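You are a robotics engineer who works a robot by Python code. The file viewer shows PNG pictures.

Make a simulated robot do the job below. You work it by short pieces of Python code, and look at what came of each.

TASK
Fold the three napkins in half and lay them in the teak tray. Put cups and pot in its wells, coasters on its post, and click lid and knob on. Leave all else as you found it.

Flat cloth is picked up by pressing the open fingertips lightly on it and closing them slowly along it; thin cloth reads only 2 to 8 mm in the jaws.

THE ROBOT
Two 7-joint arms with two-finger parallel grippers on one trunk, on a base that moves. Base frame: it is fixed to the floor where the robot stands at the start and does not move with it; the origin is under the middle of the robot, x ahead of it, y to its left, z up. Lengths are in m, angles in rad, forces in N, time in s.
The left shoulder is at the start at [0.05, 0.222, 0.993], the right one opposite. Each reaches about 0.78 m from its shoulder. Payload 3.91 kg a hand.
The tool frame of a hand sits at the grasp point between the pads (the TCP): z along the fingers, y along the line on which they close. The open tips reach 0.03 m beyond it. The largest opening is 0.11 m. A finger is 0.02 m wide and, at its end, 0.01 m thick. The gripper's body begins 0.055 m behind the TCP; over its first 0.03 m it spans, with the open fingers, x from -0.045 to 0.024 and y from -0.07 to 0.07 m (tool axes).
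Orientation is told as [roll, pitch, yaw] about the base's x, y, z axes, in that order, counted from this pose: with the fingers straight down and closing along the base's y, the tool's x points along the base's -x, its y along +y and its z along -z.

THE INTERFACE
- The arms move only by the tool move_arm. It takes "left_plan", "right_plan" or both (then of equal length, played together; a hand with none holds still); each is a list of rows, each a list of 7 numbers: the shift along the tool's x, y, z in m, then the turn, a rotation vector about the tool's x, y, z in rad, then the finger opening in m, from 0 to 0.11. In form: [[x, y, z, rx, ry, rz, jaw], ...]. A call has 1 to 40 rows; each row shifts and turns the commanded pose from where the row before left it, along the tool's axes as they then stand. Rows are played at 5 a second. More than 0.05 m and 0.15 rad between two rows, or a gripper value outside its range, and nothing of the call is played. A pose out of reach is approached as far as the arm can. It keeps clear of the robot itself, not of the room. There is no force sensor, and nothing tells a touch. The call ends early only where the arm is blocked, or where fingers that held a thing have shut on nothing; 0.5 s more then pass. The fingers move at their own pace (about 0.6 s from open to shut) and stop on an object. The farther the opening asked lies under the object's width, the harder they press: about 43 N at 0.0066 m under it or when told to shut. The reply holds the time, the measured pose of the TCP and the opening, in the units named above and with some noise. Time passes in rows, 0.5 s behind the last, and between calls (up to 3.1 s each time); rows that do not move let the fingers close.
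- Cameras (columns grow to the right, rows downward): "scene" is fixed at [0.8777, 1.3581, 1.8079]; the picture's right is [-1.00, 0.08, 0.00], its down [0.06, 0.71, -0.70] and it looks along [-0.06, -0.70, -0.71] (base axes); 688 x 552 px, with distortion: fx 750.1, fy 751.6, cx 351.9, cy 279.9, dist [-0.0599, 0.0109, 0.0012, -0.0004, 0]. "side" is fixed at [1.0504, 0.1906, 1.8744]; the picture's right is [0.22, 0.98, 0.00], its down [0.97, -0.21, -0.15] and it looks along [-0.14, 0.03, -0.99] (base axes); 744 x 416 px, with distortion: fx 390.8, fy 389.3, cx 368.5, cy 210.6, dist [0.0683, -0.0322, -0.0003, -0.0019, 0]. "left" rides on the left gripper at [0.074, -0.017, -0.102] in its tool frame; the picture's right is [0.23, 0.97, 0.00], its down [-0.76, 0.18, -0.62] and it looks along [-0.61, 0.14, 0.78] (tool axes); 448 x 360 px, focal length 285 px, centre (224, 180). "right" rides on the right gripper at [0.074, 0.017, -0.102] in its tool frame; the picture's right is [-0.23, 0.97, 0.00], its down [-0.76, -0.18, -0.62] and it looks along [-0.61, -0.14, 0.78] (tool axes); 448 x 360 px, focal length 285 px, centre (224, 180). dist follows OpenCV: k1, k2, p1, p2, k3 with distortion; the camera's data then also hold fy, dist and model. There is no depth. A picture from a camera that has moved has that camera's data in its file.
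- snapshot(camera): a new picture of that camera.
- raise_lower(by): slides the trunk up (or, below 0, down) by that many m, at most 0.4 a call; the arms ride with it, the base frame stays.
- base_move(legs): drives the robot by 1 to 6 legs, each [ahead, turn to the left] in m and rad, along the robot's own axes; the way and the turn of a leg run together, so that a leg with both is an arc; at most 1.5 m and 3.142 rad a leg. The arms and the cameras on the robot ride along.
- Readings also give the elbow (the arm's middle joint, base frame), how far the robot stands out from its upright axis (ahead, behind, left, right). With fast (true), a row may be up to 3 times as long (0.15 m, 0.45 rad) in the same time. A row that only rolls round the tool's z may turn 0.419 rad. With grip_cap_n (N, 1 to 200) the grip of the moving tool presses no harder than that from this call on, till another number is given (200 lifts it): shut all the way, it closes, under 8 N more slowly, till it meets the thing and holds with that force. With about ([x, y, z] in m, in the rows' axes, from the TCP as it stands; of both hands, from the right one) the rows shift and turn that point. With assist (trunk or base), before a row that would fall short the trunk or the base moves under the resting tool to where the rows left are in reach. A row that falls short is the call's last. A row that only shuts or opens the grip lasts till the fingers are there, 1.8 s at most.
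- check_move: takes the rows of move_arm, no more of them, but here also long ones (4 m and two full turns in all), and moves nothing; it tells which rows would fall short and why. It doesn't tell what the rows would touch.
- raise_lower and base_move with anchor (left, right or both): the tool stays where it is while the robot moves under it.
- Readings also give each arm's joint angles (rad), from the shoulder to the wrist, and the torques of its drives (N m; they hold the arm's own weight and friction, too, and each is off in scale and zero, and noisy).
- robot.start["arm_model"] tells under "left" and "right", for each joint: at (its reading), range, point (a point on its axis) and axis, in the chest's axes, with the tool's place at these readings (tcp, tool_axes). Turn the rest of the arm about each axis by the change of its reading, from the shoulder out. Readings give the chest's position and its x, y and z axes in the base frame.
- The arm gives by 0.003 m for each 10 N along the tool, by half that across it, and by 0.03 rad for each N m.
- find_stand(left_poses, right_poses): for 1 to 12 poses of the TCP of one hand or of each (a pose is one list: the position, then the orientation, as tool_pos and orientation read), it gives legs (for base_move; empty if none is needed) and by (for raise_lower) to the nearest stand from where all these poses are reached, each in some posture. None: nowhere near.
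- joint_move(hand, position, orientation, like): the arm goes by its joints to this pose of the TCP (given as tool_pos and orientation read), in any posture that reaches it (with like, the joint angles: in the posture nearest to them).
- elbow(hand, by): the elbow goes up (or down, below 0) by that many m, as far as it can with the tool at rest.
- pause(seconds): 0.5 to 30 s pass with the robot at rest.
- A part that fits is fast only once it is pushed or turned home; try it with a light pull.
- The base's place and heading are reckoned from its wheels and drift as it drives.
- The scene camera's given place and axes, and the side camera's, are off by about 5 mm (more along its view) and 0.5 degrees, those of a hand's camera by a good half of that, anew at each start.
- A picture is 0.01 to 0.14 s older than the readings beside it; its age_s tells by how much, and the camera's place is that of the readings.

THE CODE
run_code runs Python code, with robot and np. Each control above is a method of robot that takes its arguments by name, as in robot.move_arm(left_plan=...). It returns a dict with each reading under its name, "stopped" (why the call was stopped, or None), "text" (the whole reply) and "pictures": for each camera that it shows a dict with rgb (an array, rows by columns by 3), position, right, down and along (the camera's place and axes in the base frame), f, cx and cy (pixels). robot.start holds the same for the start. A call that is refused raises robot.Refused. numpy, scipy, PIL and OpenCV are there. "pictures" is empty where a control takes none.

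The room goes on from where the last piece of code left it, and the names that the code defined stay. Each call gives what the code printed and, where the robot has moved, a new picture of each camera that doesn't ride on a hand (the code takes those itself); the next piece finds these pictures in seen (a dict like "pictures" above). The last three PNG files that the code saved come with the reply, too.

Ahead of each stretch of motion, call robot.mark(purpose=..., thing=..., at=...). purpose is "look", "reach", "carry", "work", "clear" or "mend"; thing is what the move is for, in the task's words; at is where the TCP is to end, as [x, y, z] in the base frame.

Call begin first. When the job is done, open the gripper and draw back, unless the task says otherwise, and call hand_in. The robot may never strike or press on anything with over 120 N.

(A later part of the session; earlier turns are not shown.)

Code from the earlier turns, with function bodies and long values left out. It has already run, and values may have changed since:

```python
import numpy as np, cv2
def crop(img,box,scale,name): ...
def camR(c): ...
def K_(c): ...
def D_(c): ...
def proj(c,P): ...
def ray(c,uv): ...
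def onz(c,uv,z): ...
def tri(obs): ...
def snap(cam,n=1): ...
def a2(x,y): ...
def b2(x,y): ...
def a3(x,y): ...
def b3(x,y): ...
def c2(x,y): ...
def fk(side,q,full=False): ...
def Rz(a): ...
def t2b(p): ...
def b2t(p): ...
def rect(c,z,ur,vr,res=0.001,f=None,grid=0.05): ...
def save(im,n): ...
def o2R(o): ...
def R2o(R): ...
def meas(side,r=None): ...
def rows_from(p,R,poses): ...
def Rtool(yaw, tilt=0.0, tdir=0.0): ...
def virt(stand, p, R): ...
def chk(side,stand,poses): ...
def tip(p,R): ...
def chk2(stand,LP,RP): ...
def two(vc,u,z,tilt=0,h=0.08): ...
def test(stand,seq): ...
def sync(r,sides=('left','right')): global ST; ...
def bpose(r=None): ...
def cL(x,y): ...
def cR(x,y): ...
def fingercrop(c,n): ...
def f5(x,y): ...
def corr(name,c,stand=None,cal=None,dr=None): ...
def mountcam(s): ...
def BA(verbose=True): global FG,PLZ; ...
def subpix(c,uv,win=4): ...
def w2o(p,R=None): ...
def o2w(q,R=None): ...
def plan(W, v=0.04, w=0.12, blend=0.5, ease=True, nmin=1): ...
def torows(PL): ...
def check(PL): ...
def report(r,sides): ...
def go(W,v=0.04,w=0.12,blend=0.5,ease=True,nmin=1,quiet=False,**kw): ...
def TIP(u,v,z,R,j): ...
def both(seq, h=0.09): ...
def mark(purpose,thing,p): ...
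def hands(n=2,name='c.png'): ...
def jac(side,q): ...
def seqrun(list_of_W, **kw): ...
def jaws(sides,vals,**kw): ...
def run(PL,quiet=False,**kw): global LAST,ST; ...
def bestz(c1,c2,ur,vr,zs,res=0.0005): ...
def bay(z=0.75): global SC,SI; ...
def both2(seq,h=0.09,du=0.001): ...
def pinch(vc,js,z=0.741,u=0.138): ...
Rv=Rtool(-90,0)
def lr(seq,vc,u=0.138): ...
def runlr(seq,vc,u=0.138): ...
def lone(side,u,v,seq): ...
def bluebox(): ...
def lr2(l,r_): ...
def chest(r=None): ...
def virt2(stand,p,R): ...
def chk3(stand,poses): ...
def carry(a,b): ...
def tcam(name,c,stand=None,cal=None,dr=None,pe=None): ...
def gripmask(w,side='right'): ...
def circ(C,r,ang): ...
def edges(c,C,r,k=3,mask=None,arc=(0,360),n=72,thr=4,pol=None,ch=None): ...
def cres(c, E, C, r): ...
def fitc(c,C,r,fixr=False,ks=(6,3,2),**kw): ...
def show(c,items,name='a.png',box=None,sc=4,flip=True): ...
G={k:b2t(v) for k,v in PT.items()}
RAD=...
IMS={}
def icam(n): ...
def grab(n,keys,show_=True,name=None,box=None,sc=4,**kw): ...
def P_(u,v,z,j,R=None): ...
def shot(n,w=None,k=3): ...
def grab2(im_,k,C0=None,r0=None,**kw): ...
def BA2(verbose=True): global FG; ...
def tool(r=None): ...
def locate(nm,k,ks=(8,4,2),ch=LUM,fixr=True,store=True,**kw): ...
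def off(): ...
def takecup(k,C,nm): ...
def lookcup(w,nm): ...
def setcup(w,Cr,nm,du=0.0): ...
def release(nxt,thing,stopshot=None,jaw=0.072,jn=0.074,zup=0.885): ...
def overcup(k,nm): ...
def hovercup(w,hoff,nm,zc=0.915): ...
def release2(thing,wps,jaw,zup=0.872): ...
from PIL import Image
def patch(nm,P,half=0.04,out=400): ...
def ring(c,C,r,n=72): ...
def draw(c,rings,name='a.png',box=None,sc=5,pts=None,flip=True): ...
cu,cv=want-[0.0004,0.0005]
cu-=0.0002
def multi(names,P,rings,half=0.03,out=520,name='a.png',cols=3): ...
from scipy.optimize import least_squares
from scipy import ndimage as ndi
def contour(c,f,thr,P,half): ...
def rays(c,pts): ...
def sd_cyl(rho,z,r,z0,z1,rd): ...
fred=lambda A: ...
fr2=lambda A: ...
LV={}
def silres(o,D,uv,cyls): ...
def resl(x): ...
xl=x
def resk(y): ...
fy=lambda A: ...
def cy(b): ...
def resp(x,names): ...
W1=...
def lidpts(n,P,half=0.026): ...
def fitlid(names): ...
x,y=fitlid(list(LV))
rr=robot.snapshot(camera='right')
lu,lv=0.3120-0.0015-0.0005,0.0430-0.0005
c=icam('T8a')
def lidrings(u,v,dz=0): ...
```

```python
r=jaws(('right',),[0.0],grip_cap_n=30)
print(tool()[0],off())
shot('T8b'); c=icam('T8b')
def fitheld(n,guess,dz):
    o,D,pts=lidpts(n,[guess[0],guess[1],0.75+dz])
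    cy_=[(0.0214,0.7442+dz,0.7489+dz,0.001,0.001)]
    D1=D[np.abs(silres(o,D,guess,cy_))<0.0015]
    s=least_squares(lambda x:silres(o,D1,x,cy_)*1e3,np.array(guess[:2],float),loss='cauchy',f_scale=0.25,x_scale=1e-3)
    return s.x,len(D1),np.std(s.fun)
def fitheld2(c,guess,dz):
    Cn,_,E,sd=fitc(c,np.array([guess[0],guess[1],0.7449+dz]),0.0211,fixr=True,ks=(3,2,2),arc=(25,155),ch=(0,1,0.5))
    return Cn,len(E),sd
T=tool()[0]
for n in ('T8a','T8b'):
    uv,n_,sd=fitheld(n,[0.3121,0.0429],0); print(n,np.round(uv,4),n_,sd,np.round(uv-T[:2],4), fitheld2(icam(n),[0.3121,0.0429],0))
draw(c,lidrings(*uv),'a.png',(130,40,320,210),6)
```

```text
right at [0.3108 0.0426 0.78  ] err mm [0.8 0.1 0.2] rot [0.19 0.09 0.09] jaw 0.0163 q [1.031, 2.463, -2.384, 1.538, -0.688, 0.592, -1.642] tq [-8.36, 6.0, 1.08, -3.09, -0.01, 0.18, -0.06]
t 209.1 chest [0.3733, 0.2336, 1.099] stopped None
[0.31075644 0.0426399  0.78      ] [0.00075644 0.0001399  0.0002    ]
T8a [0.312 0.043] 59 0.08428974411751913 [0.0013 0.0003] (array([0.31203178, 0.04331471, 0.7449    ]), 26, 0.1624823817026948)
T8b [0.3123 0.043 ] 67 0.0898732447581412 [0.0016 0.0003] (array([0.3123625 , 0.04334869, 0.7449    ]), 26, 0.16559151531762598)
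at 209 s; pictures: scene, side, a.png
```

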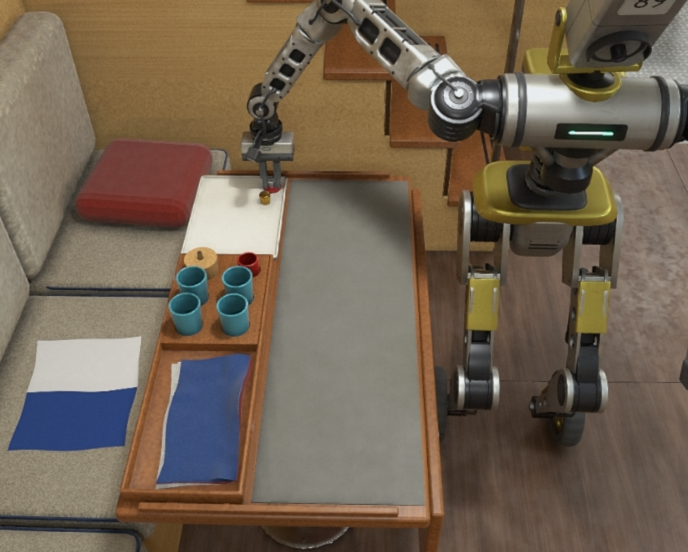

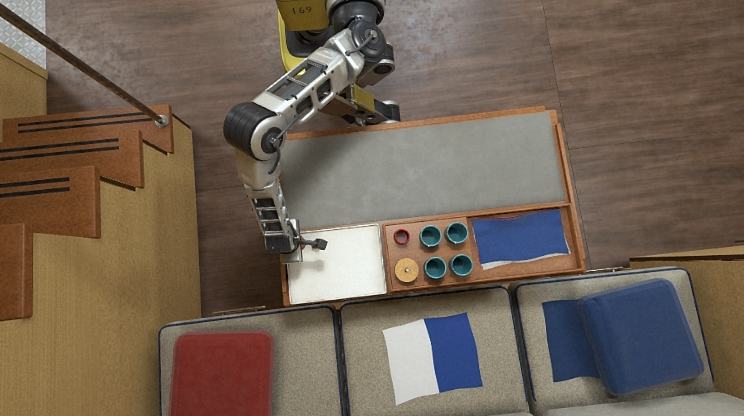

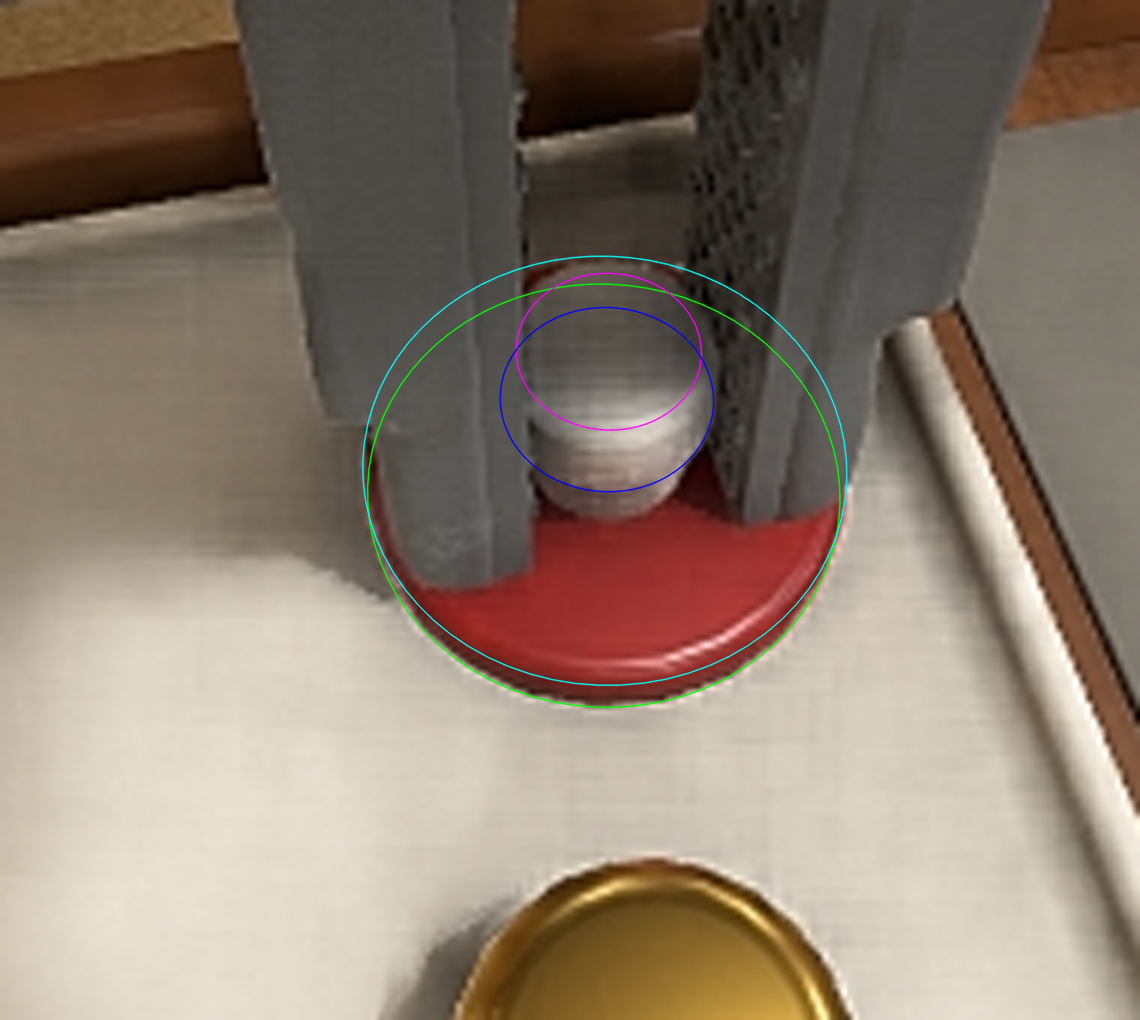

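```python
rell=np.array([0.0016,0.0003,-0.0355])
mark('carry','lid',[0.3272,0.3365,0.836])
r=go({'right':[P_(lu,lv,0.805,0.0,Rv),P_(lu+0.004,lv+0.04,0.832,0.0,Rv),P_(0.3268,0.26,0.845,0.0,Rv),P_(0.3268,0.299,0.844,0.0,Rv)]},v=0.035)
print(tool()[0],off())
shot('Q2'); c=icam('Q2'); T=tool()[0]
Cp,rp,E,sd=fitc(c,np.array([0.3289,0.3365,0.8002]),0.01719,fixr=True,ks=(6,3,2),ch=(1,0.3,0.3))
print('pot',np.round(Cp,4),len(E),sd)
Cp2,rp2,E,sd=fitc(c,Cp,0.01719,fixr=False,ks=(3,2),ch=(1,0.3,0.3))
print('pot',np.round(Cp2,4),rp2,len(E),sd)
dz=T[2]-0.78
draw(c,lidrings(T[0]+rell[0],T[1]+rell[1],dz)[:2]+[(Cp,0.01719),(Cp,0.020),(G['wellpot'],RAD['wellpot'])],'a.png',(120,0,320,190),6)
```

```text
right at [0.3271 0.2996 0.8445] err mm [0.3 0.6 0.5] rot [ 0.13  0.1  -0.02] jaw 0.0163 q [0.279, 2.279, -1.506, 1.836, -0.653, 0.555, -0.972] tq [-0.07, 11.4, 0.95, -3.4, 0.02, 0.14, -0.08]
t 211.5 chest [0.3732, 0.2336, 1.099] stopped None
[0.32710274 0.29962153 0.8445    ] [0.00030274 0.00062153 0.0005    ]
pot [0.3289 0.3371 0.8002] 69 0.2357172029247798
pot [0.3289 0.3371 0.8002] 0.017214093717791003 69 0.23749134967393307
at 212 s; pictures: scene, side, a.png
```

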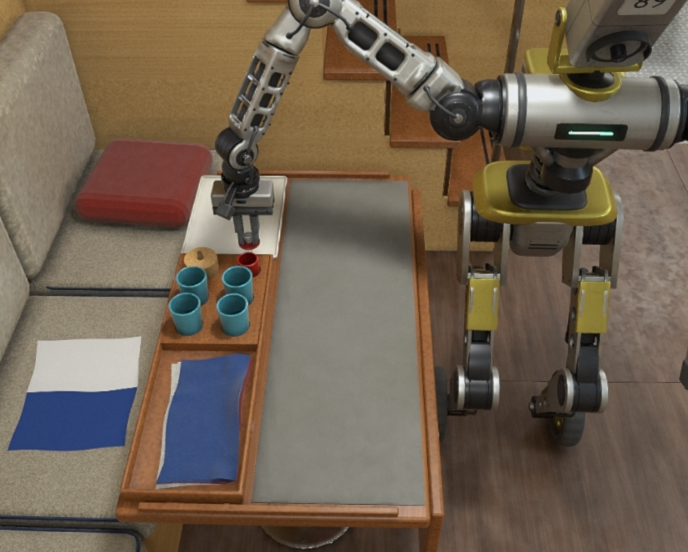

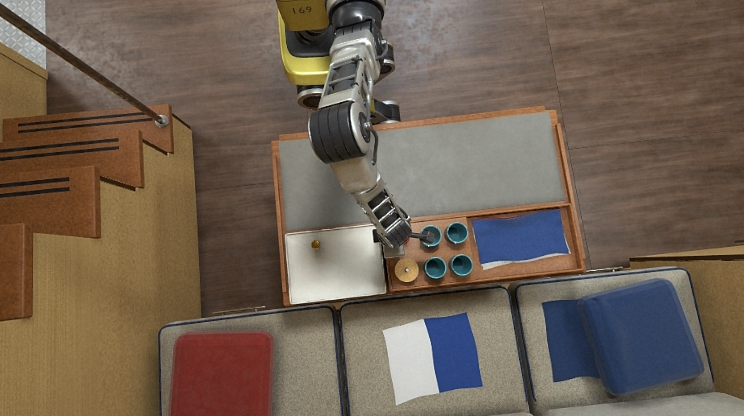

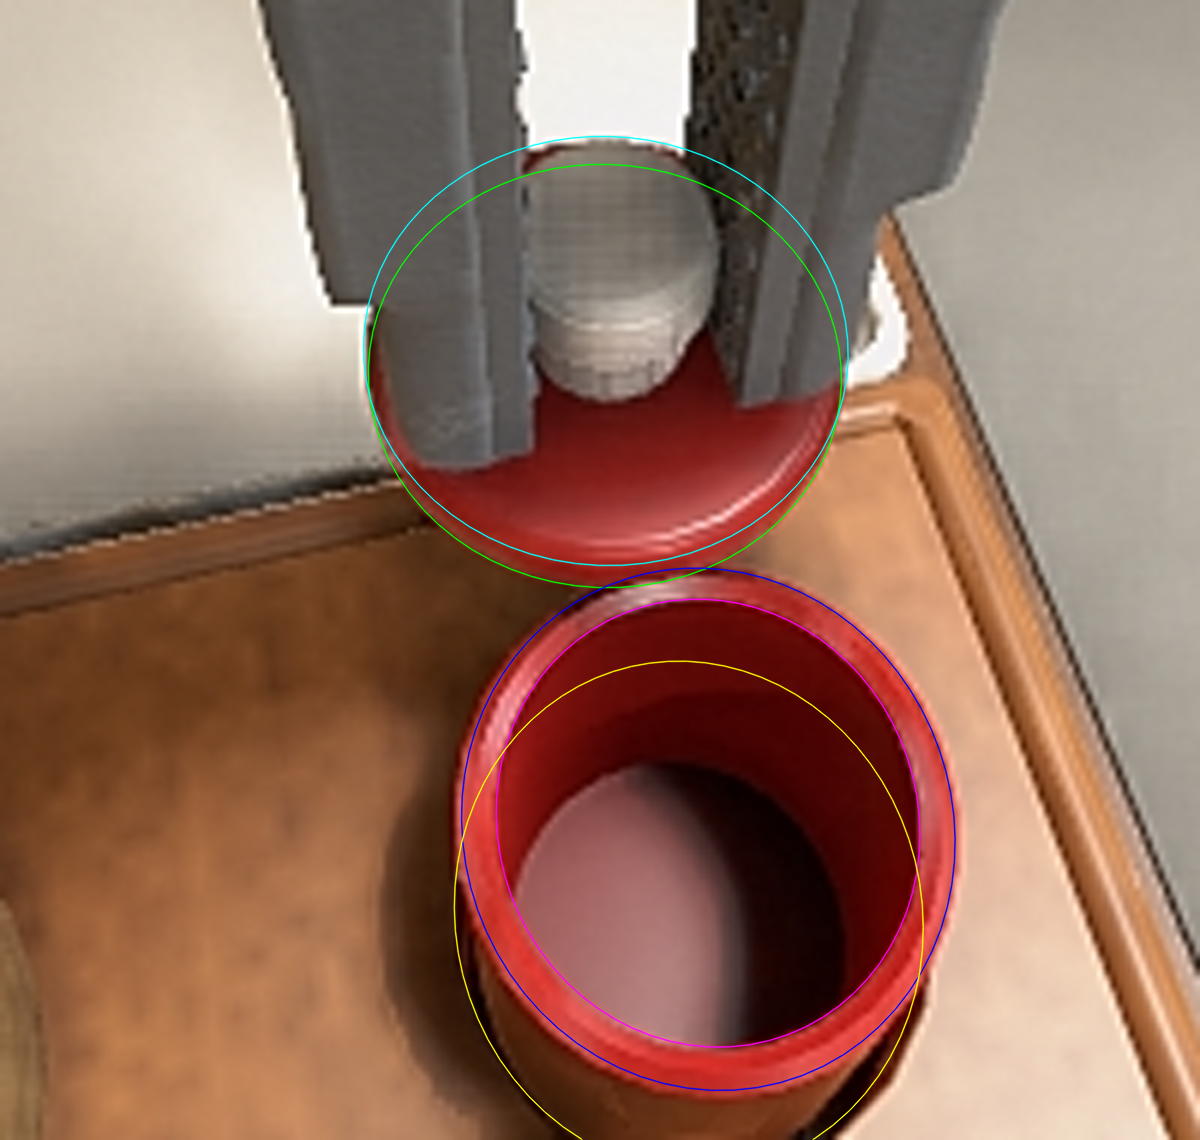

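```python
POT=np.array([0.3289,0.3371,0.8002])
want=POT[:2]-rell[:2]
pu,pv=want-[0.0004,0.0005]
r=go({'right':[P_(pu,pv-0.006,0.844,0.0,Rv),P_(pu,pv,0.839,0.0,Rv)]},v=0.02)
T=tool()[0]; print(T,off(),'err to want mm',np.round((T[:2]-want)*1e3,2))
shot('P8'); c=icam('P8'); T=tool()[0]
dz=T[2]-0.78
draw(c,lidrings(T[0]+rell[0],T[1]+rell[1],dz)[:2]+[(POT,0.0205),(G['wellpot'],RAD['wellpot'])],'a.png',(130,20,320,190),6)
s_=snap('scene',3)
cs=tcam('scene',s_) if 0 else None
```

```text
right at [0.3276 0.3368 0.8392] err mm [0.7 0.5 0.2] rot [ 0.13  0.1  -0.02] jaw 0.0163 q [0.18, 2.232, -1.365, 1.808, -0.672, 0.562, -0.867] tq [1.45, 11.76, 0.73, -3.13, -0.03, 0.03, -0.12]
t 212.5 chest [0.3733, 0.2336, 1.099] stopped None
[0.32756806 0.33682735 0.8392    ] [0.00066806 0.00052735 0.0002    ] err to want mm [0.27 0.03]
at 213 s; pictures: scene, side, a.png
```

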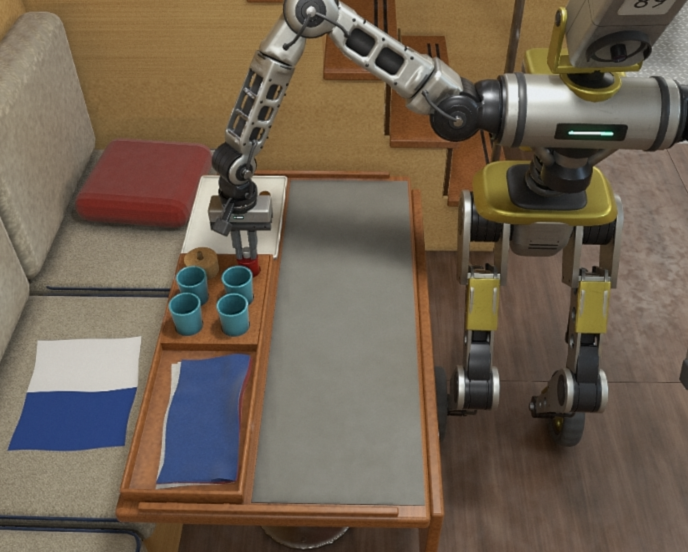

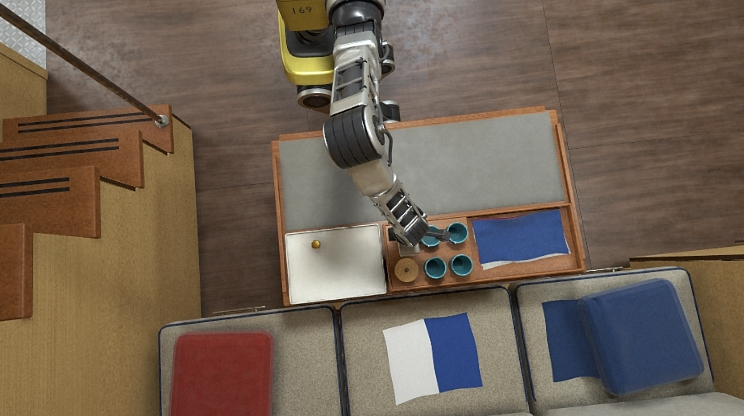

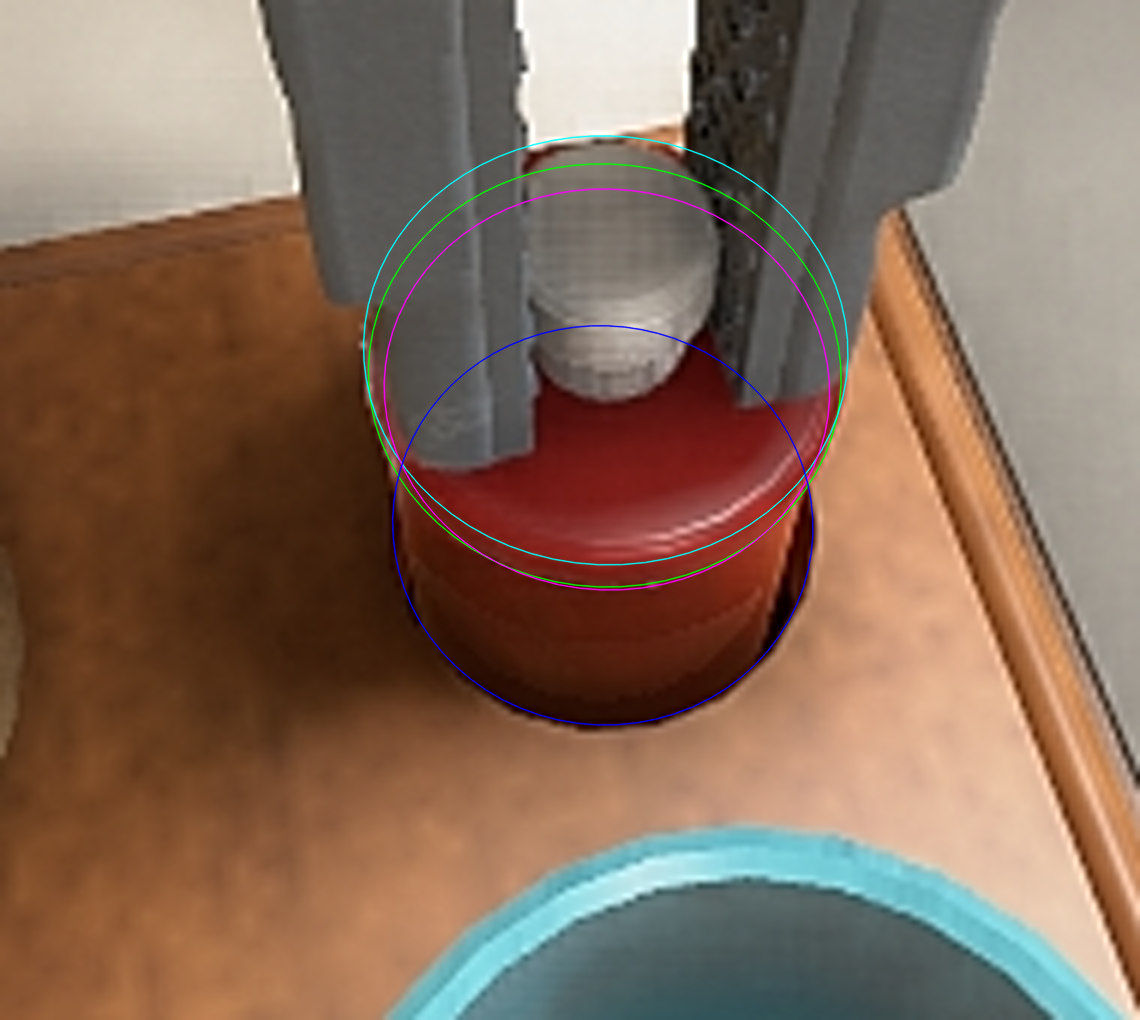

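```python
mark('work','lid',[0.3273,0.3368,0.834])
pu-=0.0002
log=[]
def press(z,jaw=0.0,v=0.003,**kw):
    r=go({'right':[P_(pu,pv,z,jaw,Rv)]},v=v,**kw)
    T=tool()[0]; o=off(); log.append((z,*T,o[2])); print('   cmd z %.4f meas %s  force ~%.0f N'%(z,np.round(T,4),(o[2]-0.0005)/0.0003))
    return r
r=press(0.8325)
shot('S8a'); c=icam('S8a'); T=tool()[0]
draw(c,lidrings(T[0]+rell[0],T[1]+rell[1],T[2]-0.78)[:2]+[(POT,0.0205),(G['wellpot'],RAD['wellpot'])],'a.png',(130,20,320,190),6)
```

```text
right at [0.3276 0.3367 0.8362] err mm [0.9 0.4 3.7] rot [ 0.23 -0.03 -0.02] jaw 0.0163 q [0.18, 2.222, -1.368, 1.805, -0.674, 0.555, -0.867] tq [1.15, 9.72, 0.17, -2.78, -0.05, -0.1, -0.09]
t 213.4 chest [0.3726, 0.2335, 1.0992] stopped None
   cmd z 0.8325 meas [0.3276 0.3367 0.8362]  force ~11 N
at 213 s; pictures: scene, side, a.png
```

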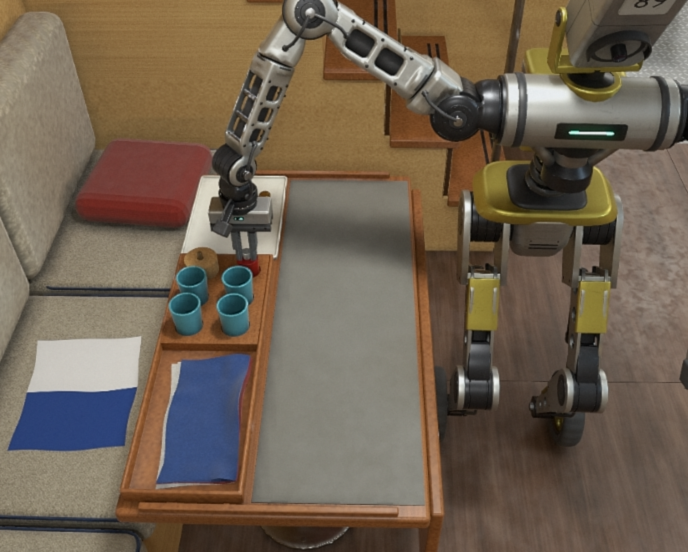

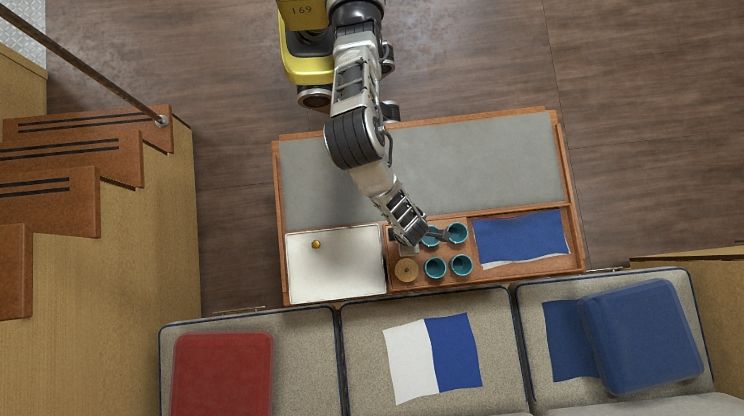

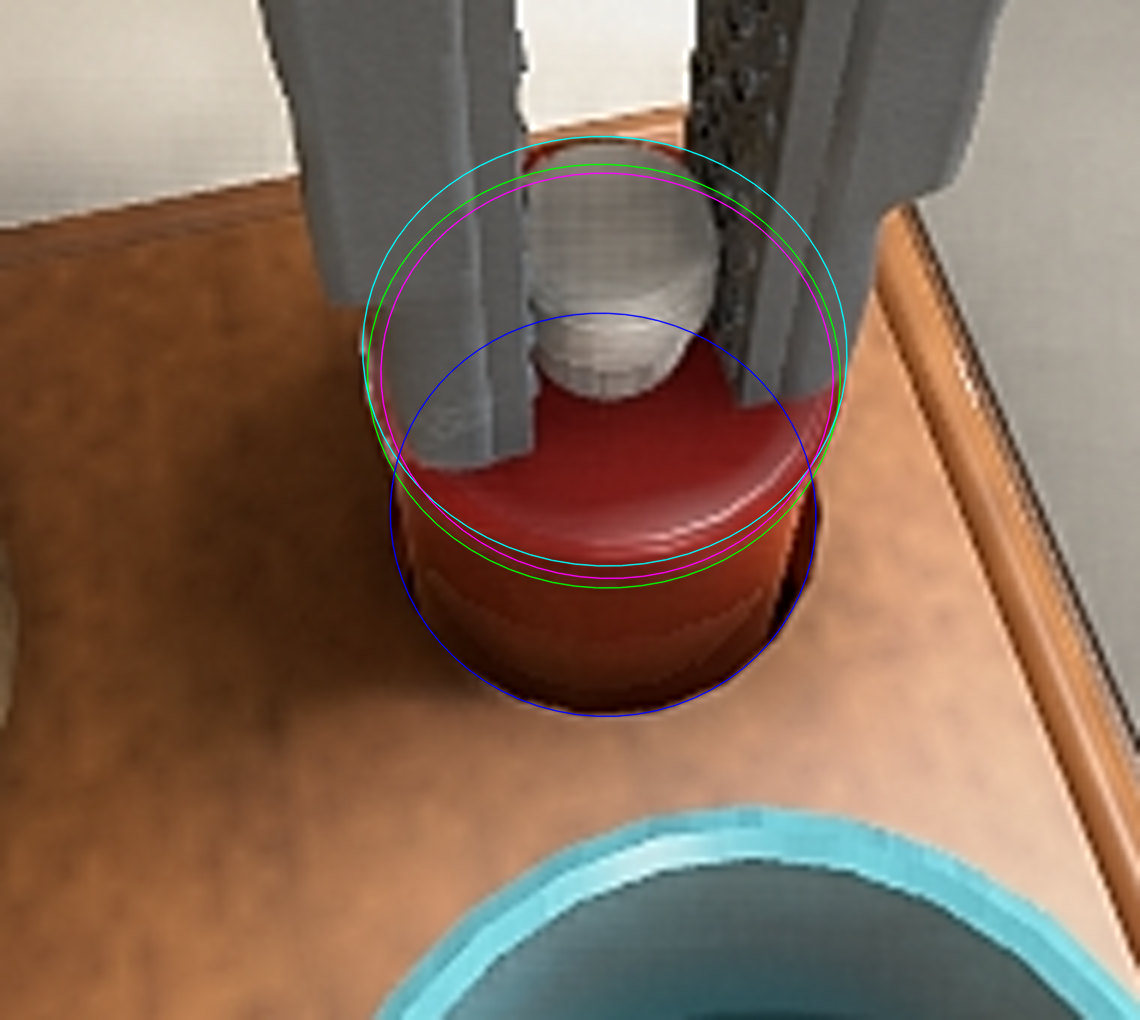

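```python
am=robot.start['arm_model']['right']
print(type(am), am.keys() if isinstance(am,dict) else len(am))
print(am)
print([k for k in r.keys()])
print({k:r[k] for k in r if k not in('pictures','text')})
```

```text
<class 'dict'> dict_keys(['at', 'range', 'point', 'axis', 'slides', 'tcp', 'tool_axes'])
{'at': [1.78163, 0.58573, -1.48266, 1.88618, -1.33849, 1.7078, -1.81671], 'range': [[-1.15192, 2.96706], [-0.40143, 2.56563], [-2.56563, 2.56563], [0.03491, 2.51327], [-2.86234, 2.86234], [-2.00713, 2.00713], [-3.00197, 3.00197]], 'point': [[0.05, -0.1578, 0.0], [0.05, -0.2222, 0.0], [0.1227, -0.2716, 0.0156], [0.3029, -0.3702, 0.0559], [0.3439, -0.287, 0.0732], [0.3912, -0.0989, 0.1001], [0.3913, -0.0988, 0.0451]], 'axis': [[0.0, -1.0, 0.0], [0.2093, 0.0, -0.9778], [0.8148, -0.5528, 0.1744], [-0.2561, -0.0734, 0.9639], [0.2417, 0.9606, 0.1374], [-0.9698, 0.2441, -0.0002], [0.0004, 0.0007, -1.0]], 'slides': [False, False, False, False, False, False, False], 'tcp': [0.3913, -0.0987, -0.0899], 'tool_axes': [[-1.0, 0.0006, -0.0004], [0.0006, 1.0, 0.0007], [0.0004, 0.0007, -1.0]]}
['stopped', 'text', 'time', 'left_tool_pos', 'left_orientation', 'left_gripper_width', 'left_joint angles', 'left_joint torques', 'left_elbow', 'right_tool_pos', 'right_orientation', 'right_gripper_width', 'right_joint angles', 'right_joint torques', 'right_elbow', "right joints allow a turn about the tool's z of", 'trunk travel left (down, up)', 'robot x, y, heading', 'stands out', 'chest position', 'chest axes', 'pictures']
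{'stopped': None, 'time': 213.4, 'left_tool_pos': [0.3051, 0.7631, 0.8592], 'left_orientation': [0.389, -0.005, -0.166], 'left_gripper_width': 0.0198, 'left_joint angles': [1.576, 0.675, -1.787, 1.77, 1.164, -1.194, -0.37], 'left_joint torques': [11.52, -0.13, 6.17, -0.03, -0.4, 0.08, 0.02], 'left_elbow': [0.031, 0.586, 1.096], 'right_tool_pos': [0.9874, 0.2636, 0.8362], 'right_orientation': [0.0, 0.004, -1.707], 'right_gripper_width': 0.0163, 'right_joint angles': [0.18, 2.222, -1.368, 1.805, -0.674, 0.555, -0.867], 'right_joint torques': [1.15, 9.72, 0.17, -2.78, -0.05, -0.1, -0.09], 'right_elbow': [0.842, 0.184, 1.262], "right joints allow a turn about the tool's z of": [5.236, -2.443], 'trunk travel left (down, up)': [-0.342, 0.141], 'robot x, y, heading': [0.3762, 0.234, 1.411], 'stands out': [0.54, 0.29, 0.46, 0.66], 'chest position': [0.3726, 0.2335, 1.0992], 'chest axes': [[0.1571, 0.9876, 0.0002], [-0.9876, 0.1571, -0.0007], [-0.0008, -0.0001, 1.0]]}
at 213 s; pictures: none, as the robot has not moved
```

```python
from scipy.spatial.transform import Rotation as Rot_
def jacR(q):
    Pj=np.array(am['point'],float); Ax=np.array(am['axis'],float); tcp=np.array(am['tcp'],float)
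    for i in range(7):
        R=Rot_.from_rotvec(Ax[i]/np.linalg.norm(Ax[i])*(q[i]-am['at'][i])).as_matrix()
        for j in range(i+1,7):
            Pj[j]=Pj[i]+R@(Pj[j]-Pj[i]); Ax[j]=R@Ax[j]
        tcp=Pj[i]+R@(tcp-Pj[i])
    return np.array([np.cross(Ax[i],tcp-Pj[i]) for i in range(7)]).T,tcp
J,tc=jacR(r['right_joint angles']); print(np.round(J,3),tc)
tq0=np.array([1.45, 11.76, 0.73, -3.13, -0.03, 0.03, -0.12])
def force(r,tq0):
    J,_=jacR(r['right_joint angles']); d=np.array(r['right_joint torques'])-tq0
    w=np.array([1/0.5,1/0.4,1/0.25,1/0.3,1/0.06,1/0.06,1/0.06])
    F=np.linalg.lstsq(J.T*w[:,None],d*w,rcond=None)[0]
    fz=(J[2]*w)@(d*w)/((J[2]*w)@(J[2]*w))
    return np.round(F,1),round(float(fz),1)
print(force(r,tq0))
```

```text
[[ 0.263 -0.068  0.436 -0.008  0.075 -0.126 -0.   ]
 [ 0.    -0.273  0.017  0.433  0.066  0.142 -0.   ]
 [ 0.077  0.374  0.102 -0.135  0.    -0.001 -0.   ]] [ 0.12668218 -0.60206676 -0.2632918 ]
(array([ 0.2, -0.8, -5.8]), -5.0)
at 213 s; pictures: none, as the robot has not moved
```

```python
for z in (0.828,0.8235):
    r=press(z); print('   torque force',force(r,tq0), r['chest axes'][2])
shot('S8b'); c=icam('S8b'); T=tool()[0]
draw(c,lidrings(T[0]+rell[0],T[1]+rell[1],T[2]-0.78)[:2]+[(POT,0.0205),(G['wellpot'],RAD['wellpot'])],'a.png',(130,20,320,190),6)
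```

```text
right at [0.3278 0.3367 0.8361] err mm [1.1 0.4 8.1] rot [ 0.21 -0.14 -0.02] jaw 0.0163 q [0.18, 2.218, -1.368, 1.801, -0.674, 0.555, -0.867] tq [-0.56, 6.55, -0.12, -2.06, -0.14, -0.41, -0.08]
t 214.1 chest [0.3718, 0.2335, 1.0992] stopped None
   cmd z 0.8280 meas [0.3278 0.3367 0.8361]  force ~25 N
   torque force (array([  1. ,  -2.3, -15.3]), -12.4) [-0.0018, -0.0001, 1.0]
right at [0.3275 0.3363 0.835 ] err mm [ 0.8  0.  11.5] rot [ 0.2  -0.2  -0.02] jaw 0.0163 q [0.175, 2.215, -1.368, 1.801, -0.677, 0.548, -0.864] tq [0.17, 3.71, -0.99, -1.42, 0.0, -0.51, -0.12]
t 214.7 chest [0.3713, 0.2334, 1.0992] stopped None
   cmd z 0.8235 meas [0.3275 0.3363 0.835 ]  force ~37 N
   torque force (array([  1.8,  -2.4, -22.7]), -19.3) [-0.0025, -0.0002, 1.0]
at 215 s; pictures: scene, side, a.png
```

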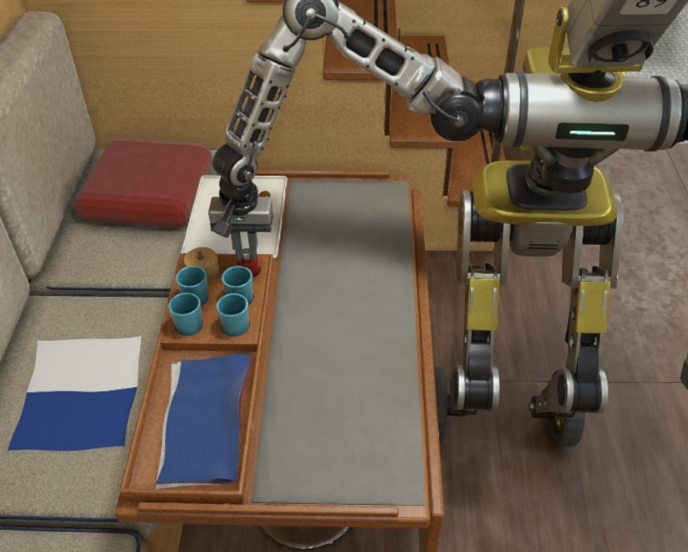

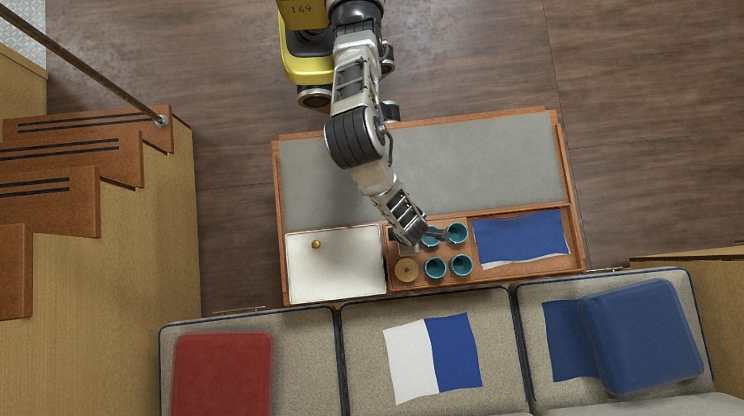

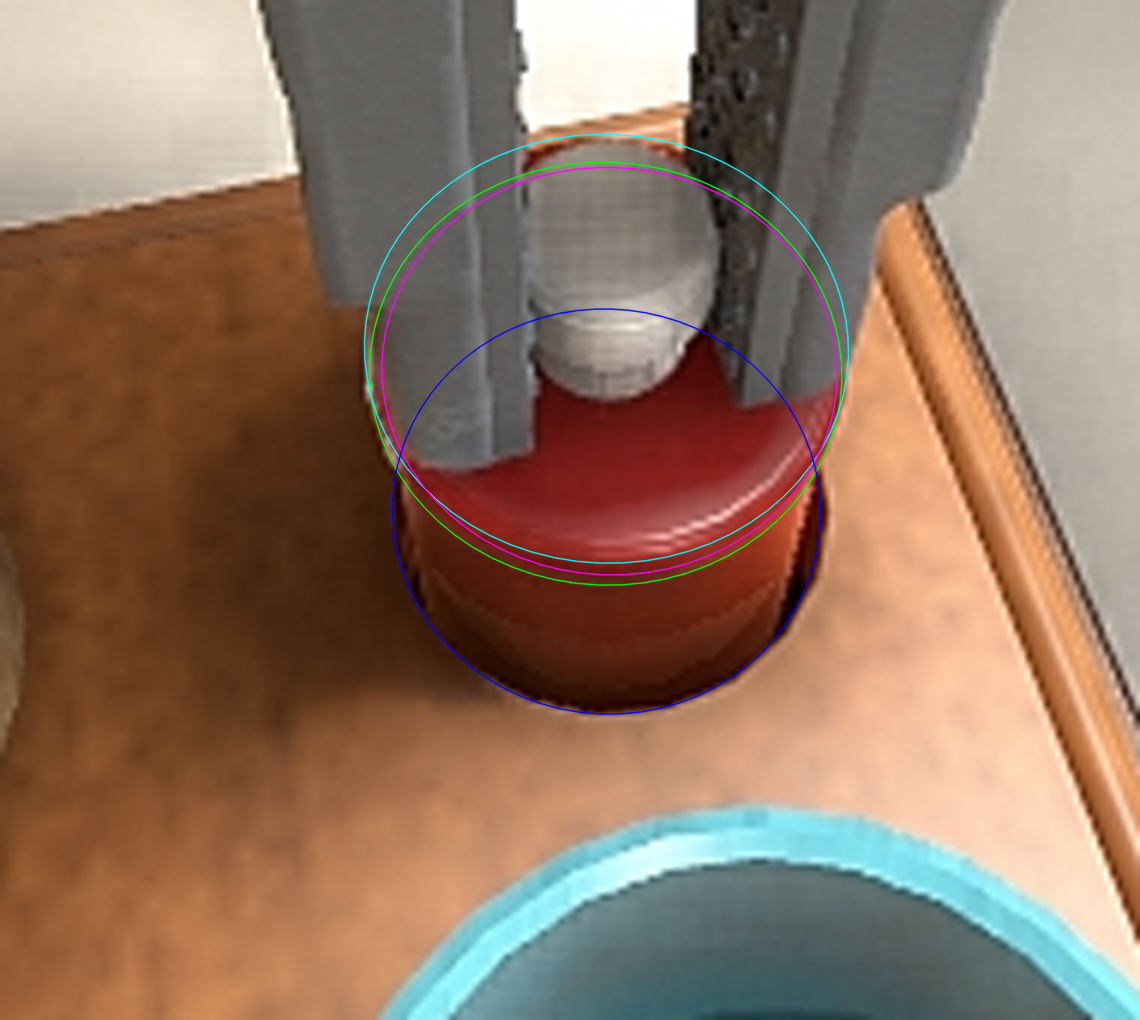

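```python
for z in (0.820,0.8165):
    r=press(z); print('   torque force',force(r,tq0), r['chest axes'][2])
shot('S8c'); c=icam('S8c'); T=tool()[0]
draw(c,lidrings(T[0]+rell[0],T[1]+rell[1],T[2]-0.78)[:2]+[(POT,0.0205),(G['wellpot'],RAD['wellpot'])],'a.png',(130,20,320,190),6)
```

```text
right at [0.3276 0.3363 0.8349] err mm [ 0.9  0.  14.9] rot [ 0.2  -0.2  -0.02] jaw 0.0163 q [0.178, 2.211, -1.37, 1.796, -0.675, 0.552, -0.867] tq [-1.48, 1.69, -1.12, -1.21, -0.26, -1.01, -0.06]
t 215.3 chest [0.3705, 0.2334, 1.0992] stopped None
   cmd z 0.8200 meas [0.3276 0.3363 0.8349]  force ~48 N
   torque force (array([  2.3,  -5.3, -30.4]), -23.9) [-0.0035, -0.0002, 1.0]
right at [0.3277 0.3363 0.8349] err mm [ 1.   0.  18.4] rot [ 0.2  -0.2  -0.02] jaw 0.0163 q [0.176, 2.208, -1.37, 1.792, -0.675, 0.552, -0.867] tq [-1.31, -0.9, -2.0, -0.4, -0.25, -1.11, -0.09]
t 215.9 chest [0.3696, 0.2334, 1.0993] stopped None
   cmd z 0.8165 meas [0.3277 0.3363 0.8349]  force ~60 N
   torque force (array([  2.5,  -5.8, -37.8]), -30.6) [-0.0045, -0.0003, 1.0]
at 216 s; pictures: scene, side, a.png
```

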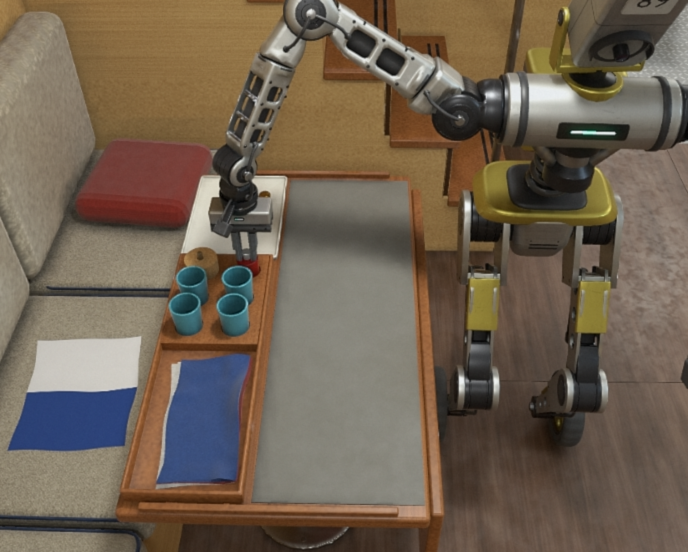

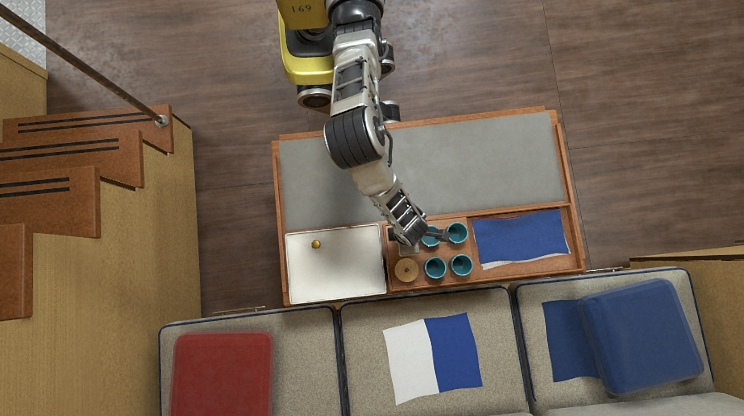

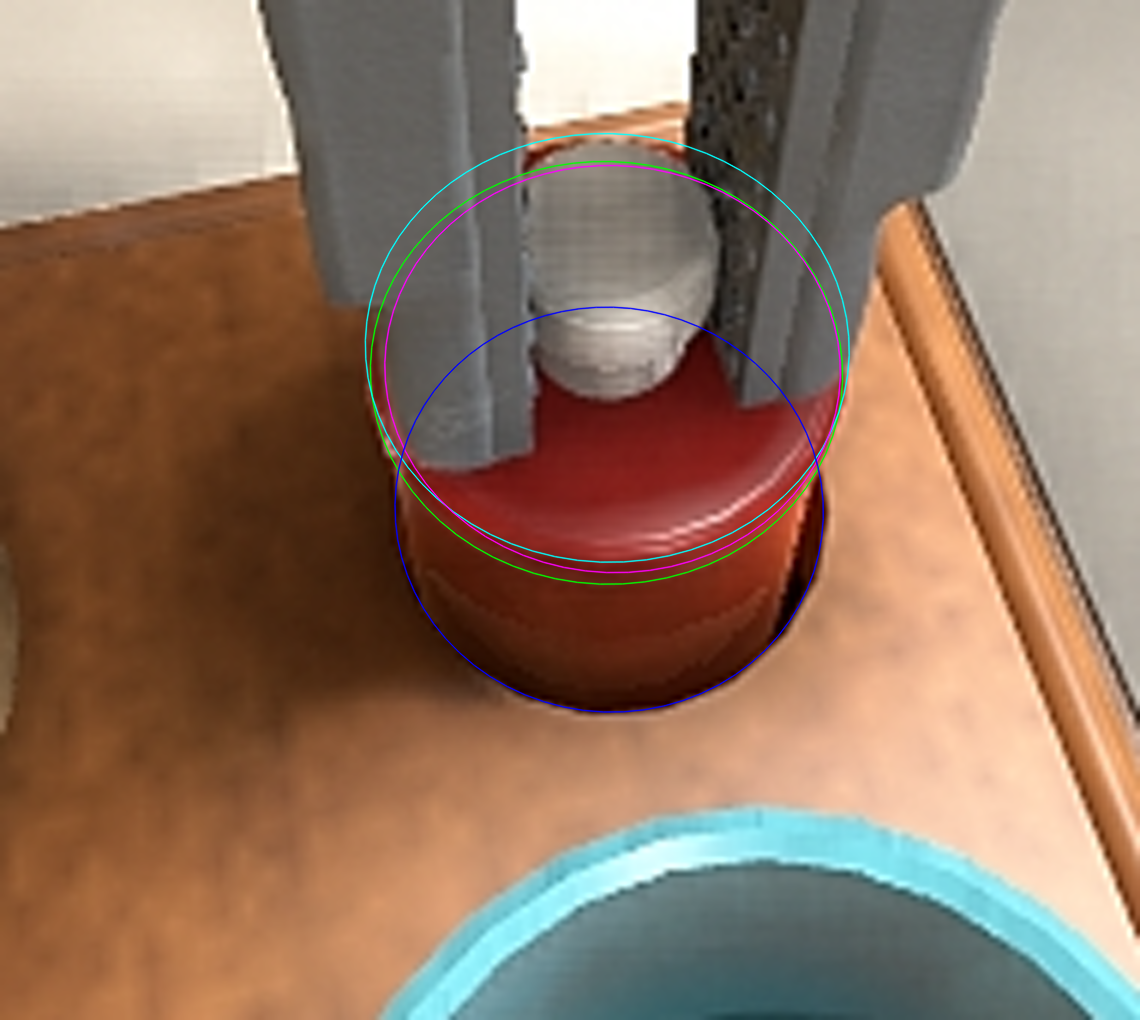

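```python
r=press(0.8425,v=0.008); print('   torque force',force(r,tq0))
shot('S8d'); c=icam('S8d'); T=tool()[0]
draw(c,lidrings(T[0]+rell[0],T[1]+rell[1],T[2]-0.78)[:1]+[(G['wellpot'],RAD['wellpot'])],'a.png',(130,20,320,190),6)
W_=Image.new('RGB',(1500,600))
for i,n in enumerate(['P8','S8a','S8d']):
    W_.paste(draw(icam(n),[],None,(168,50,268,170),5),(500*i,0))
W_.save('b.png')
```

```text
right at [0.3268 0.3372 0.8431] err mm [0.1 0.9 0.6] rot [0.19 0.09 0.09] jaw 0.0163 q [0.185, 2.243, -1.363, 1.815, -0.67, 0.571, -0.869] tq [1.46, 12.1, 0.73, -3.86, 0.04, 0.27, -0.16]
t 217.4 chest [0.3733, 0.2336, 1.099] stopped None
   cmd z 0.8425 meas [0.3268 0.3372 0.8431]  force ~0 N
   torque force (array([-0.6,  0.8,  2.7]), 1.5)
at 217 s; pictures: scene, side, a.png, b.png
```

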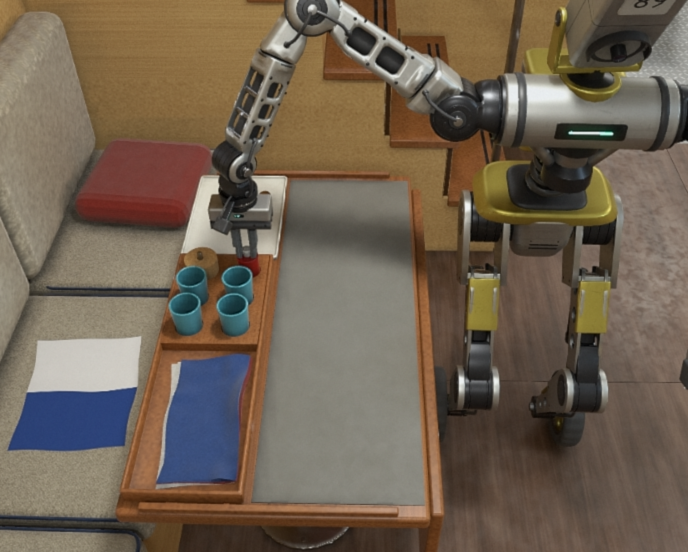

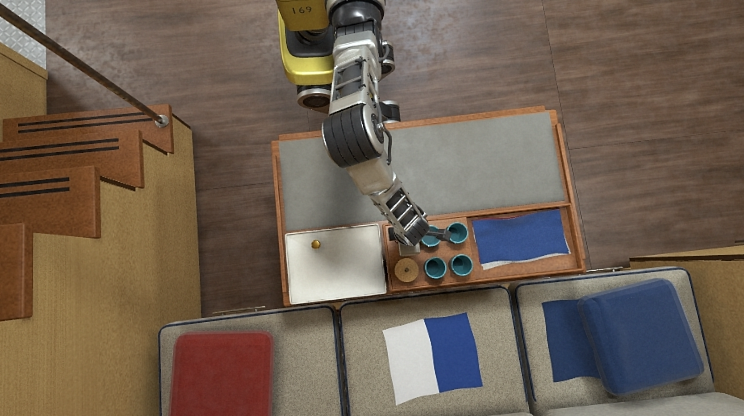

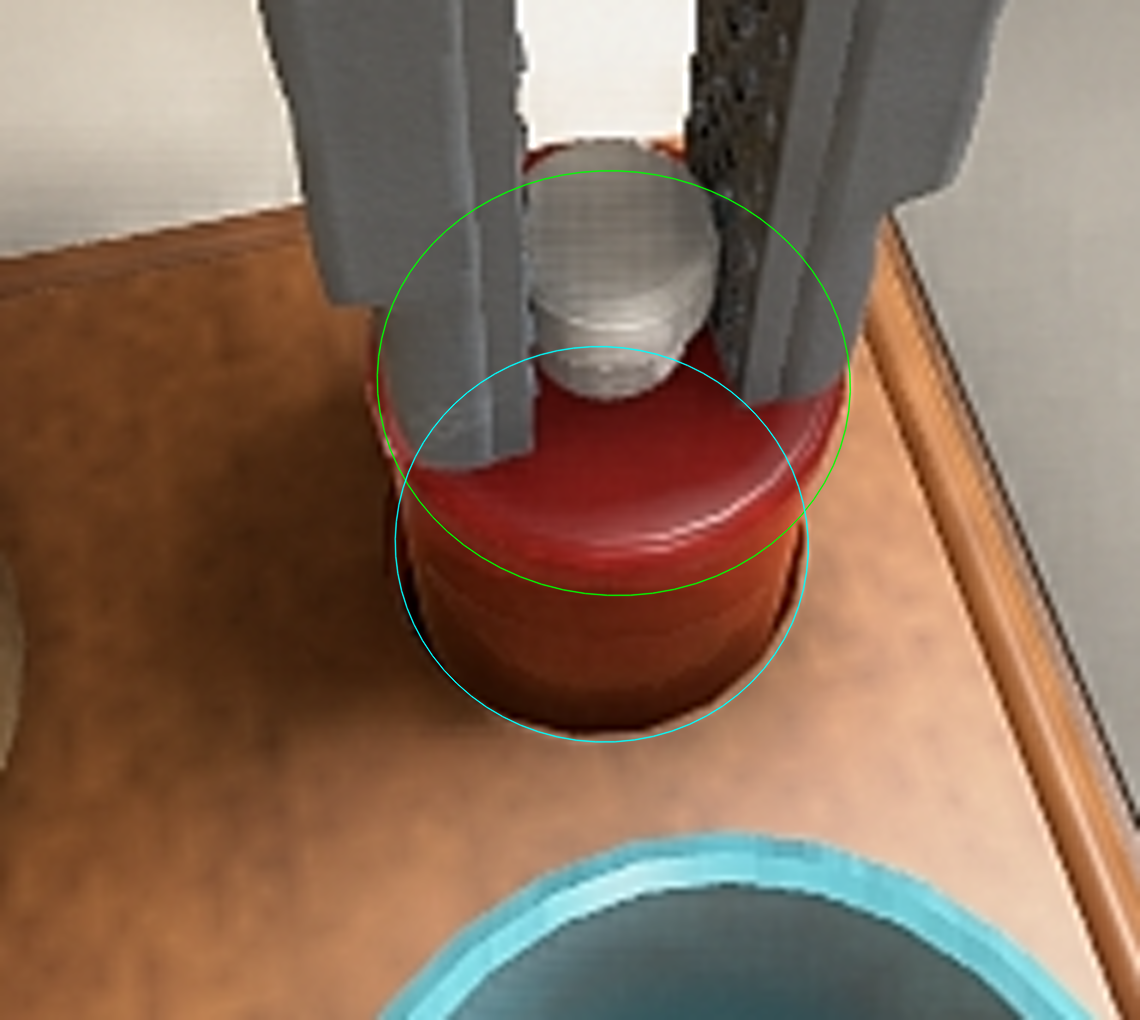

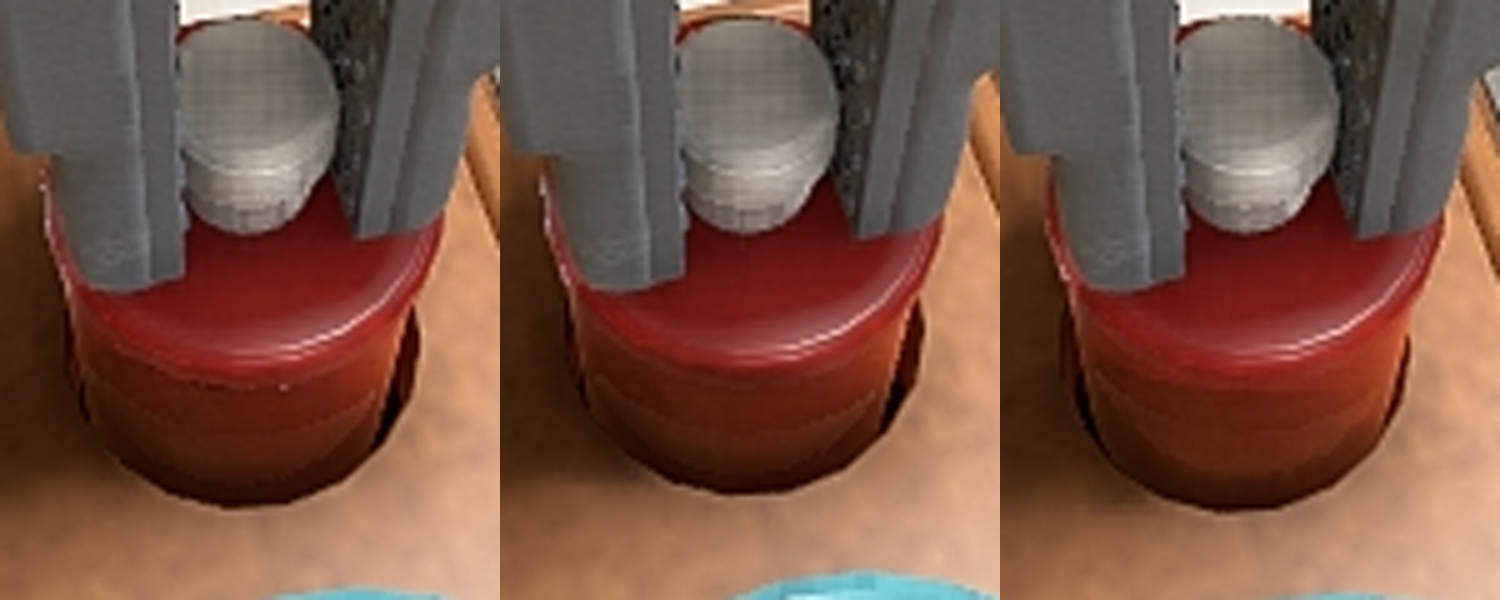

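```python
shot('S8e'); c=icam('S8e')
W_=Image.new('RGB',(1600,800))
W_.paste(draw(c,[],None,(170,55,270,155),8),(0,0))
W_.paste(draw(c,[(POT+[0.0004,0,0],0.0205),(G['wellpot'],RAD['wellpot'])],None,(170,55,270,155),8),(800,0))
W_.save('a.png')
sc_=robot.snapshot(camera='scene')['pictures']['scene']
Image.fromarray(sc_['rgb']).crop((220,235,280,290)).resize((900,825),Image.BICUBIC).save('b.png')
```

```text
at 217 s; pictures: a.png, b.png
```

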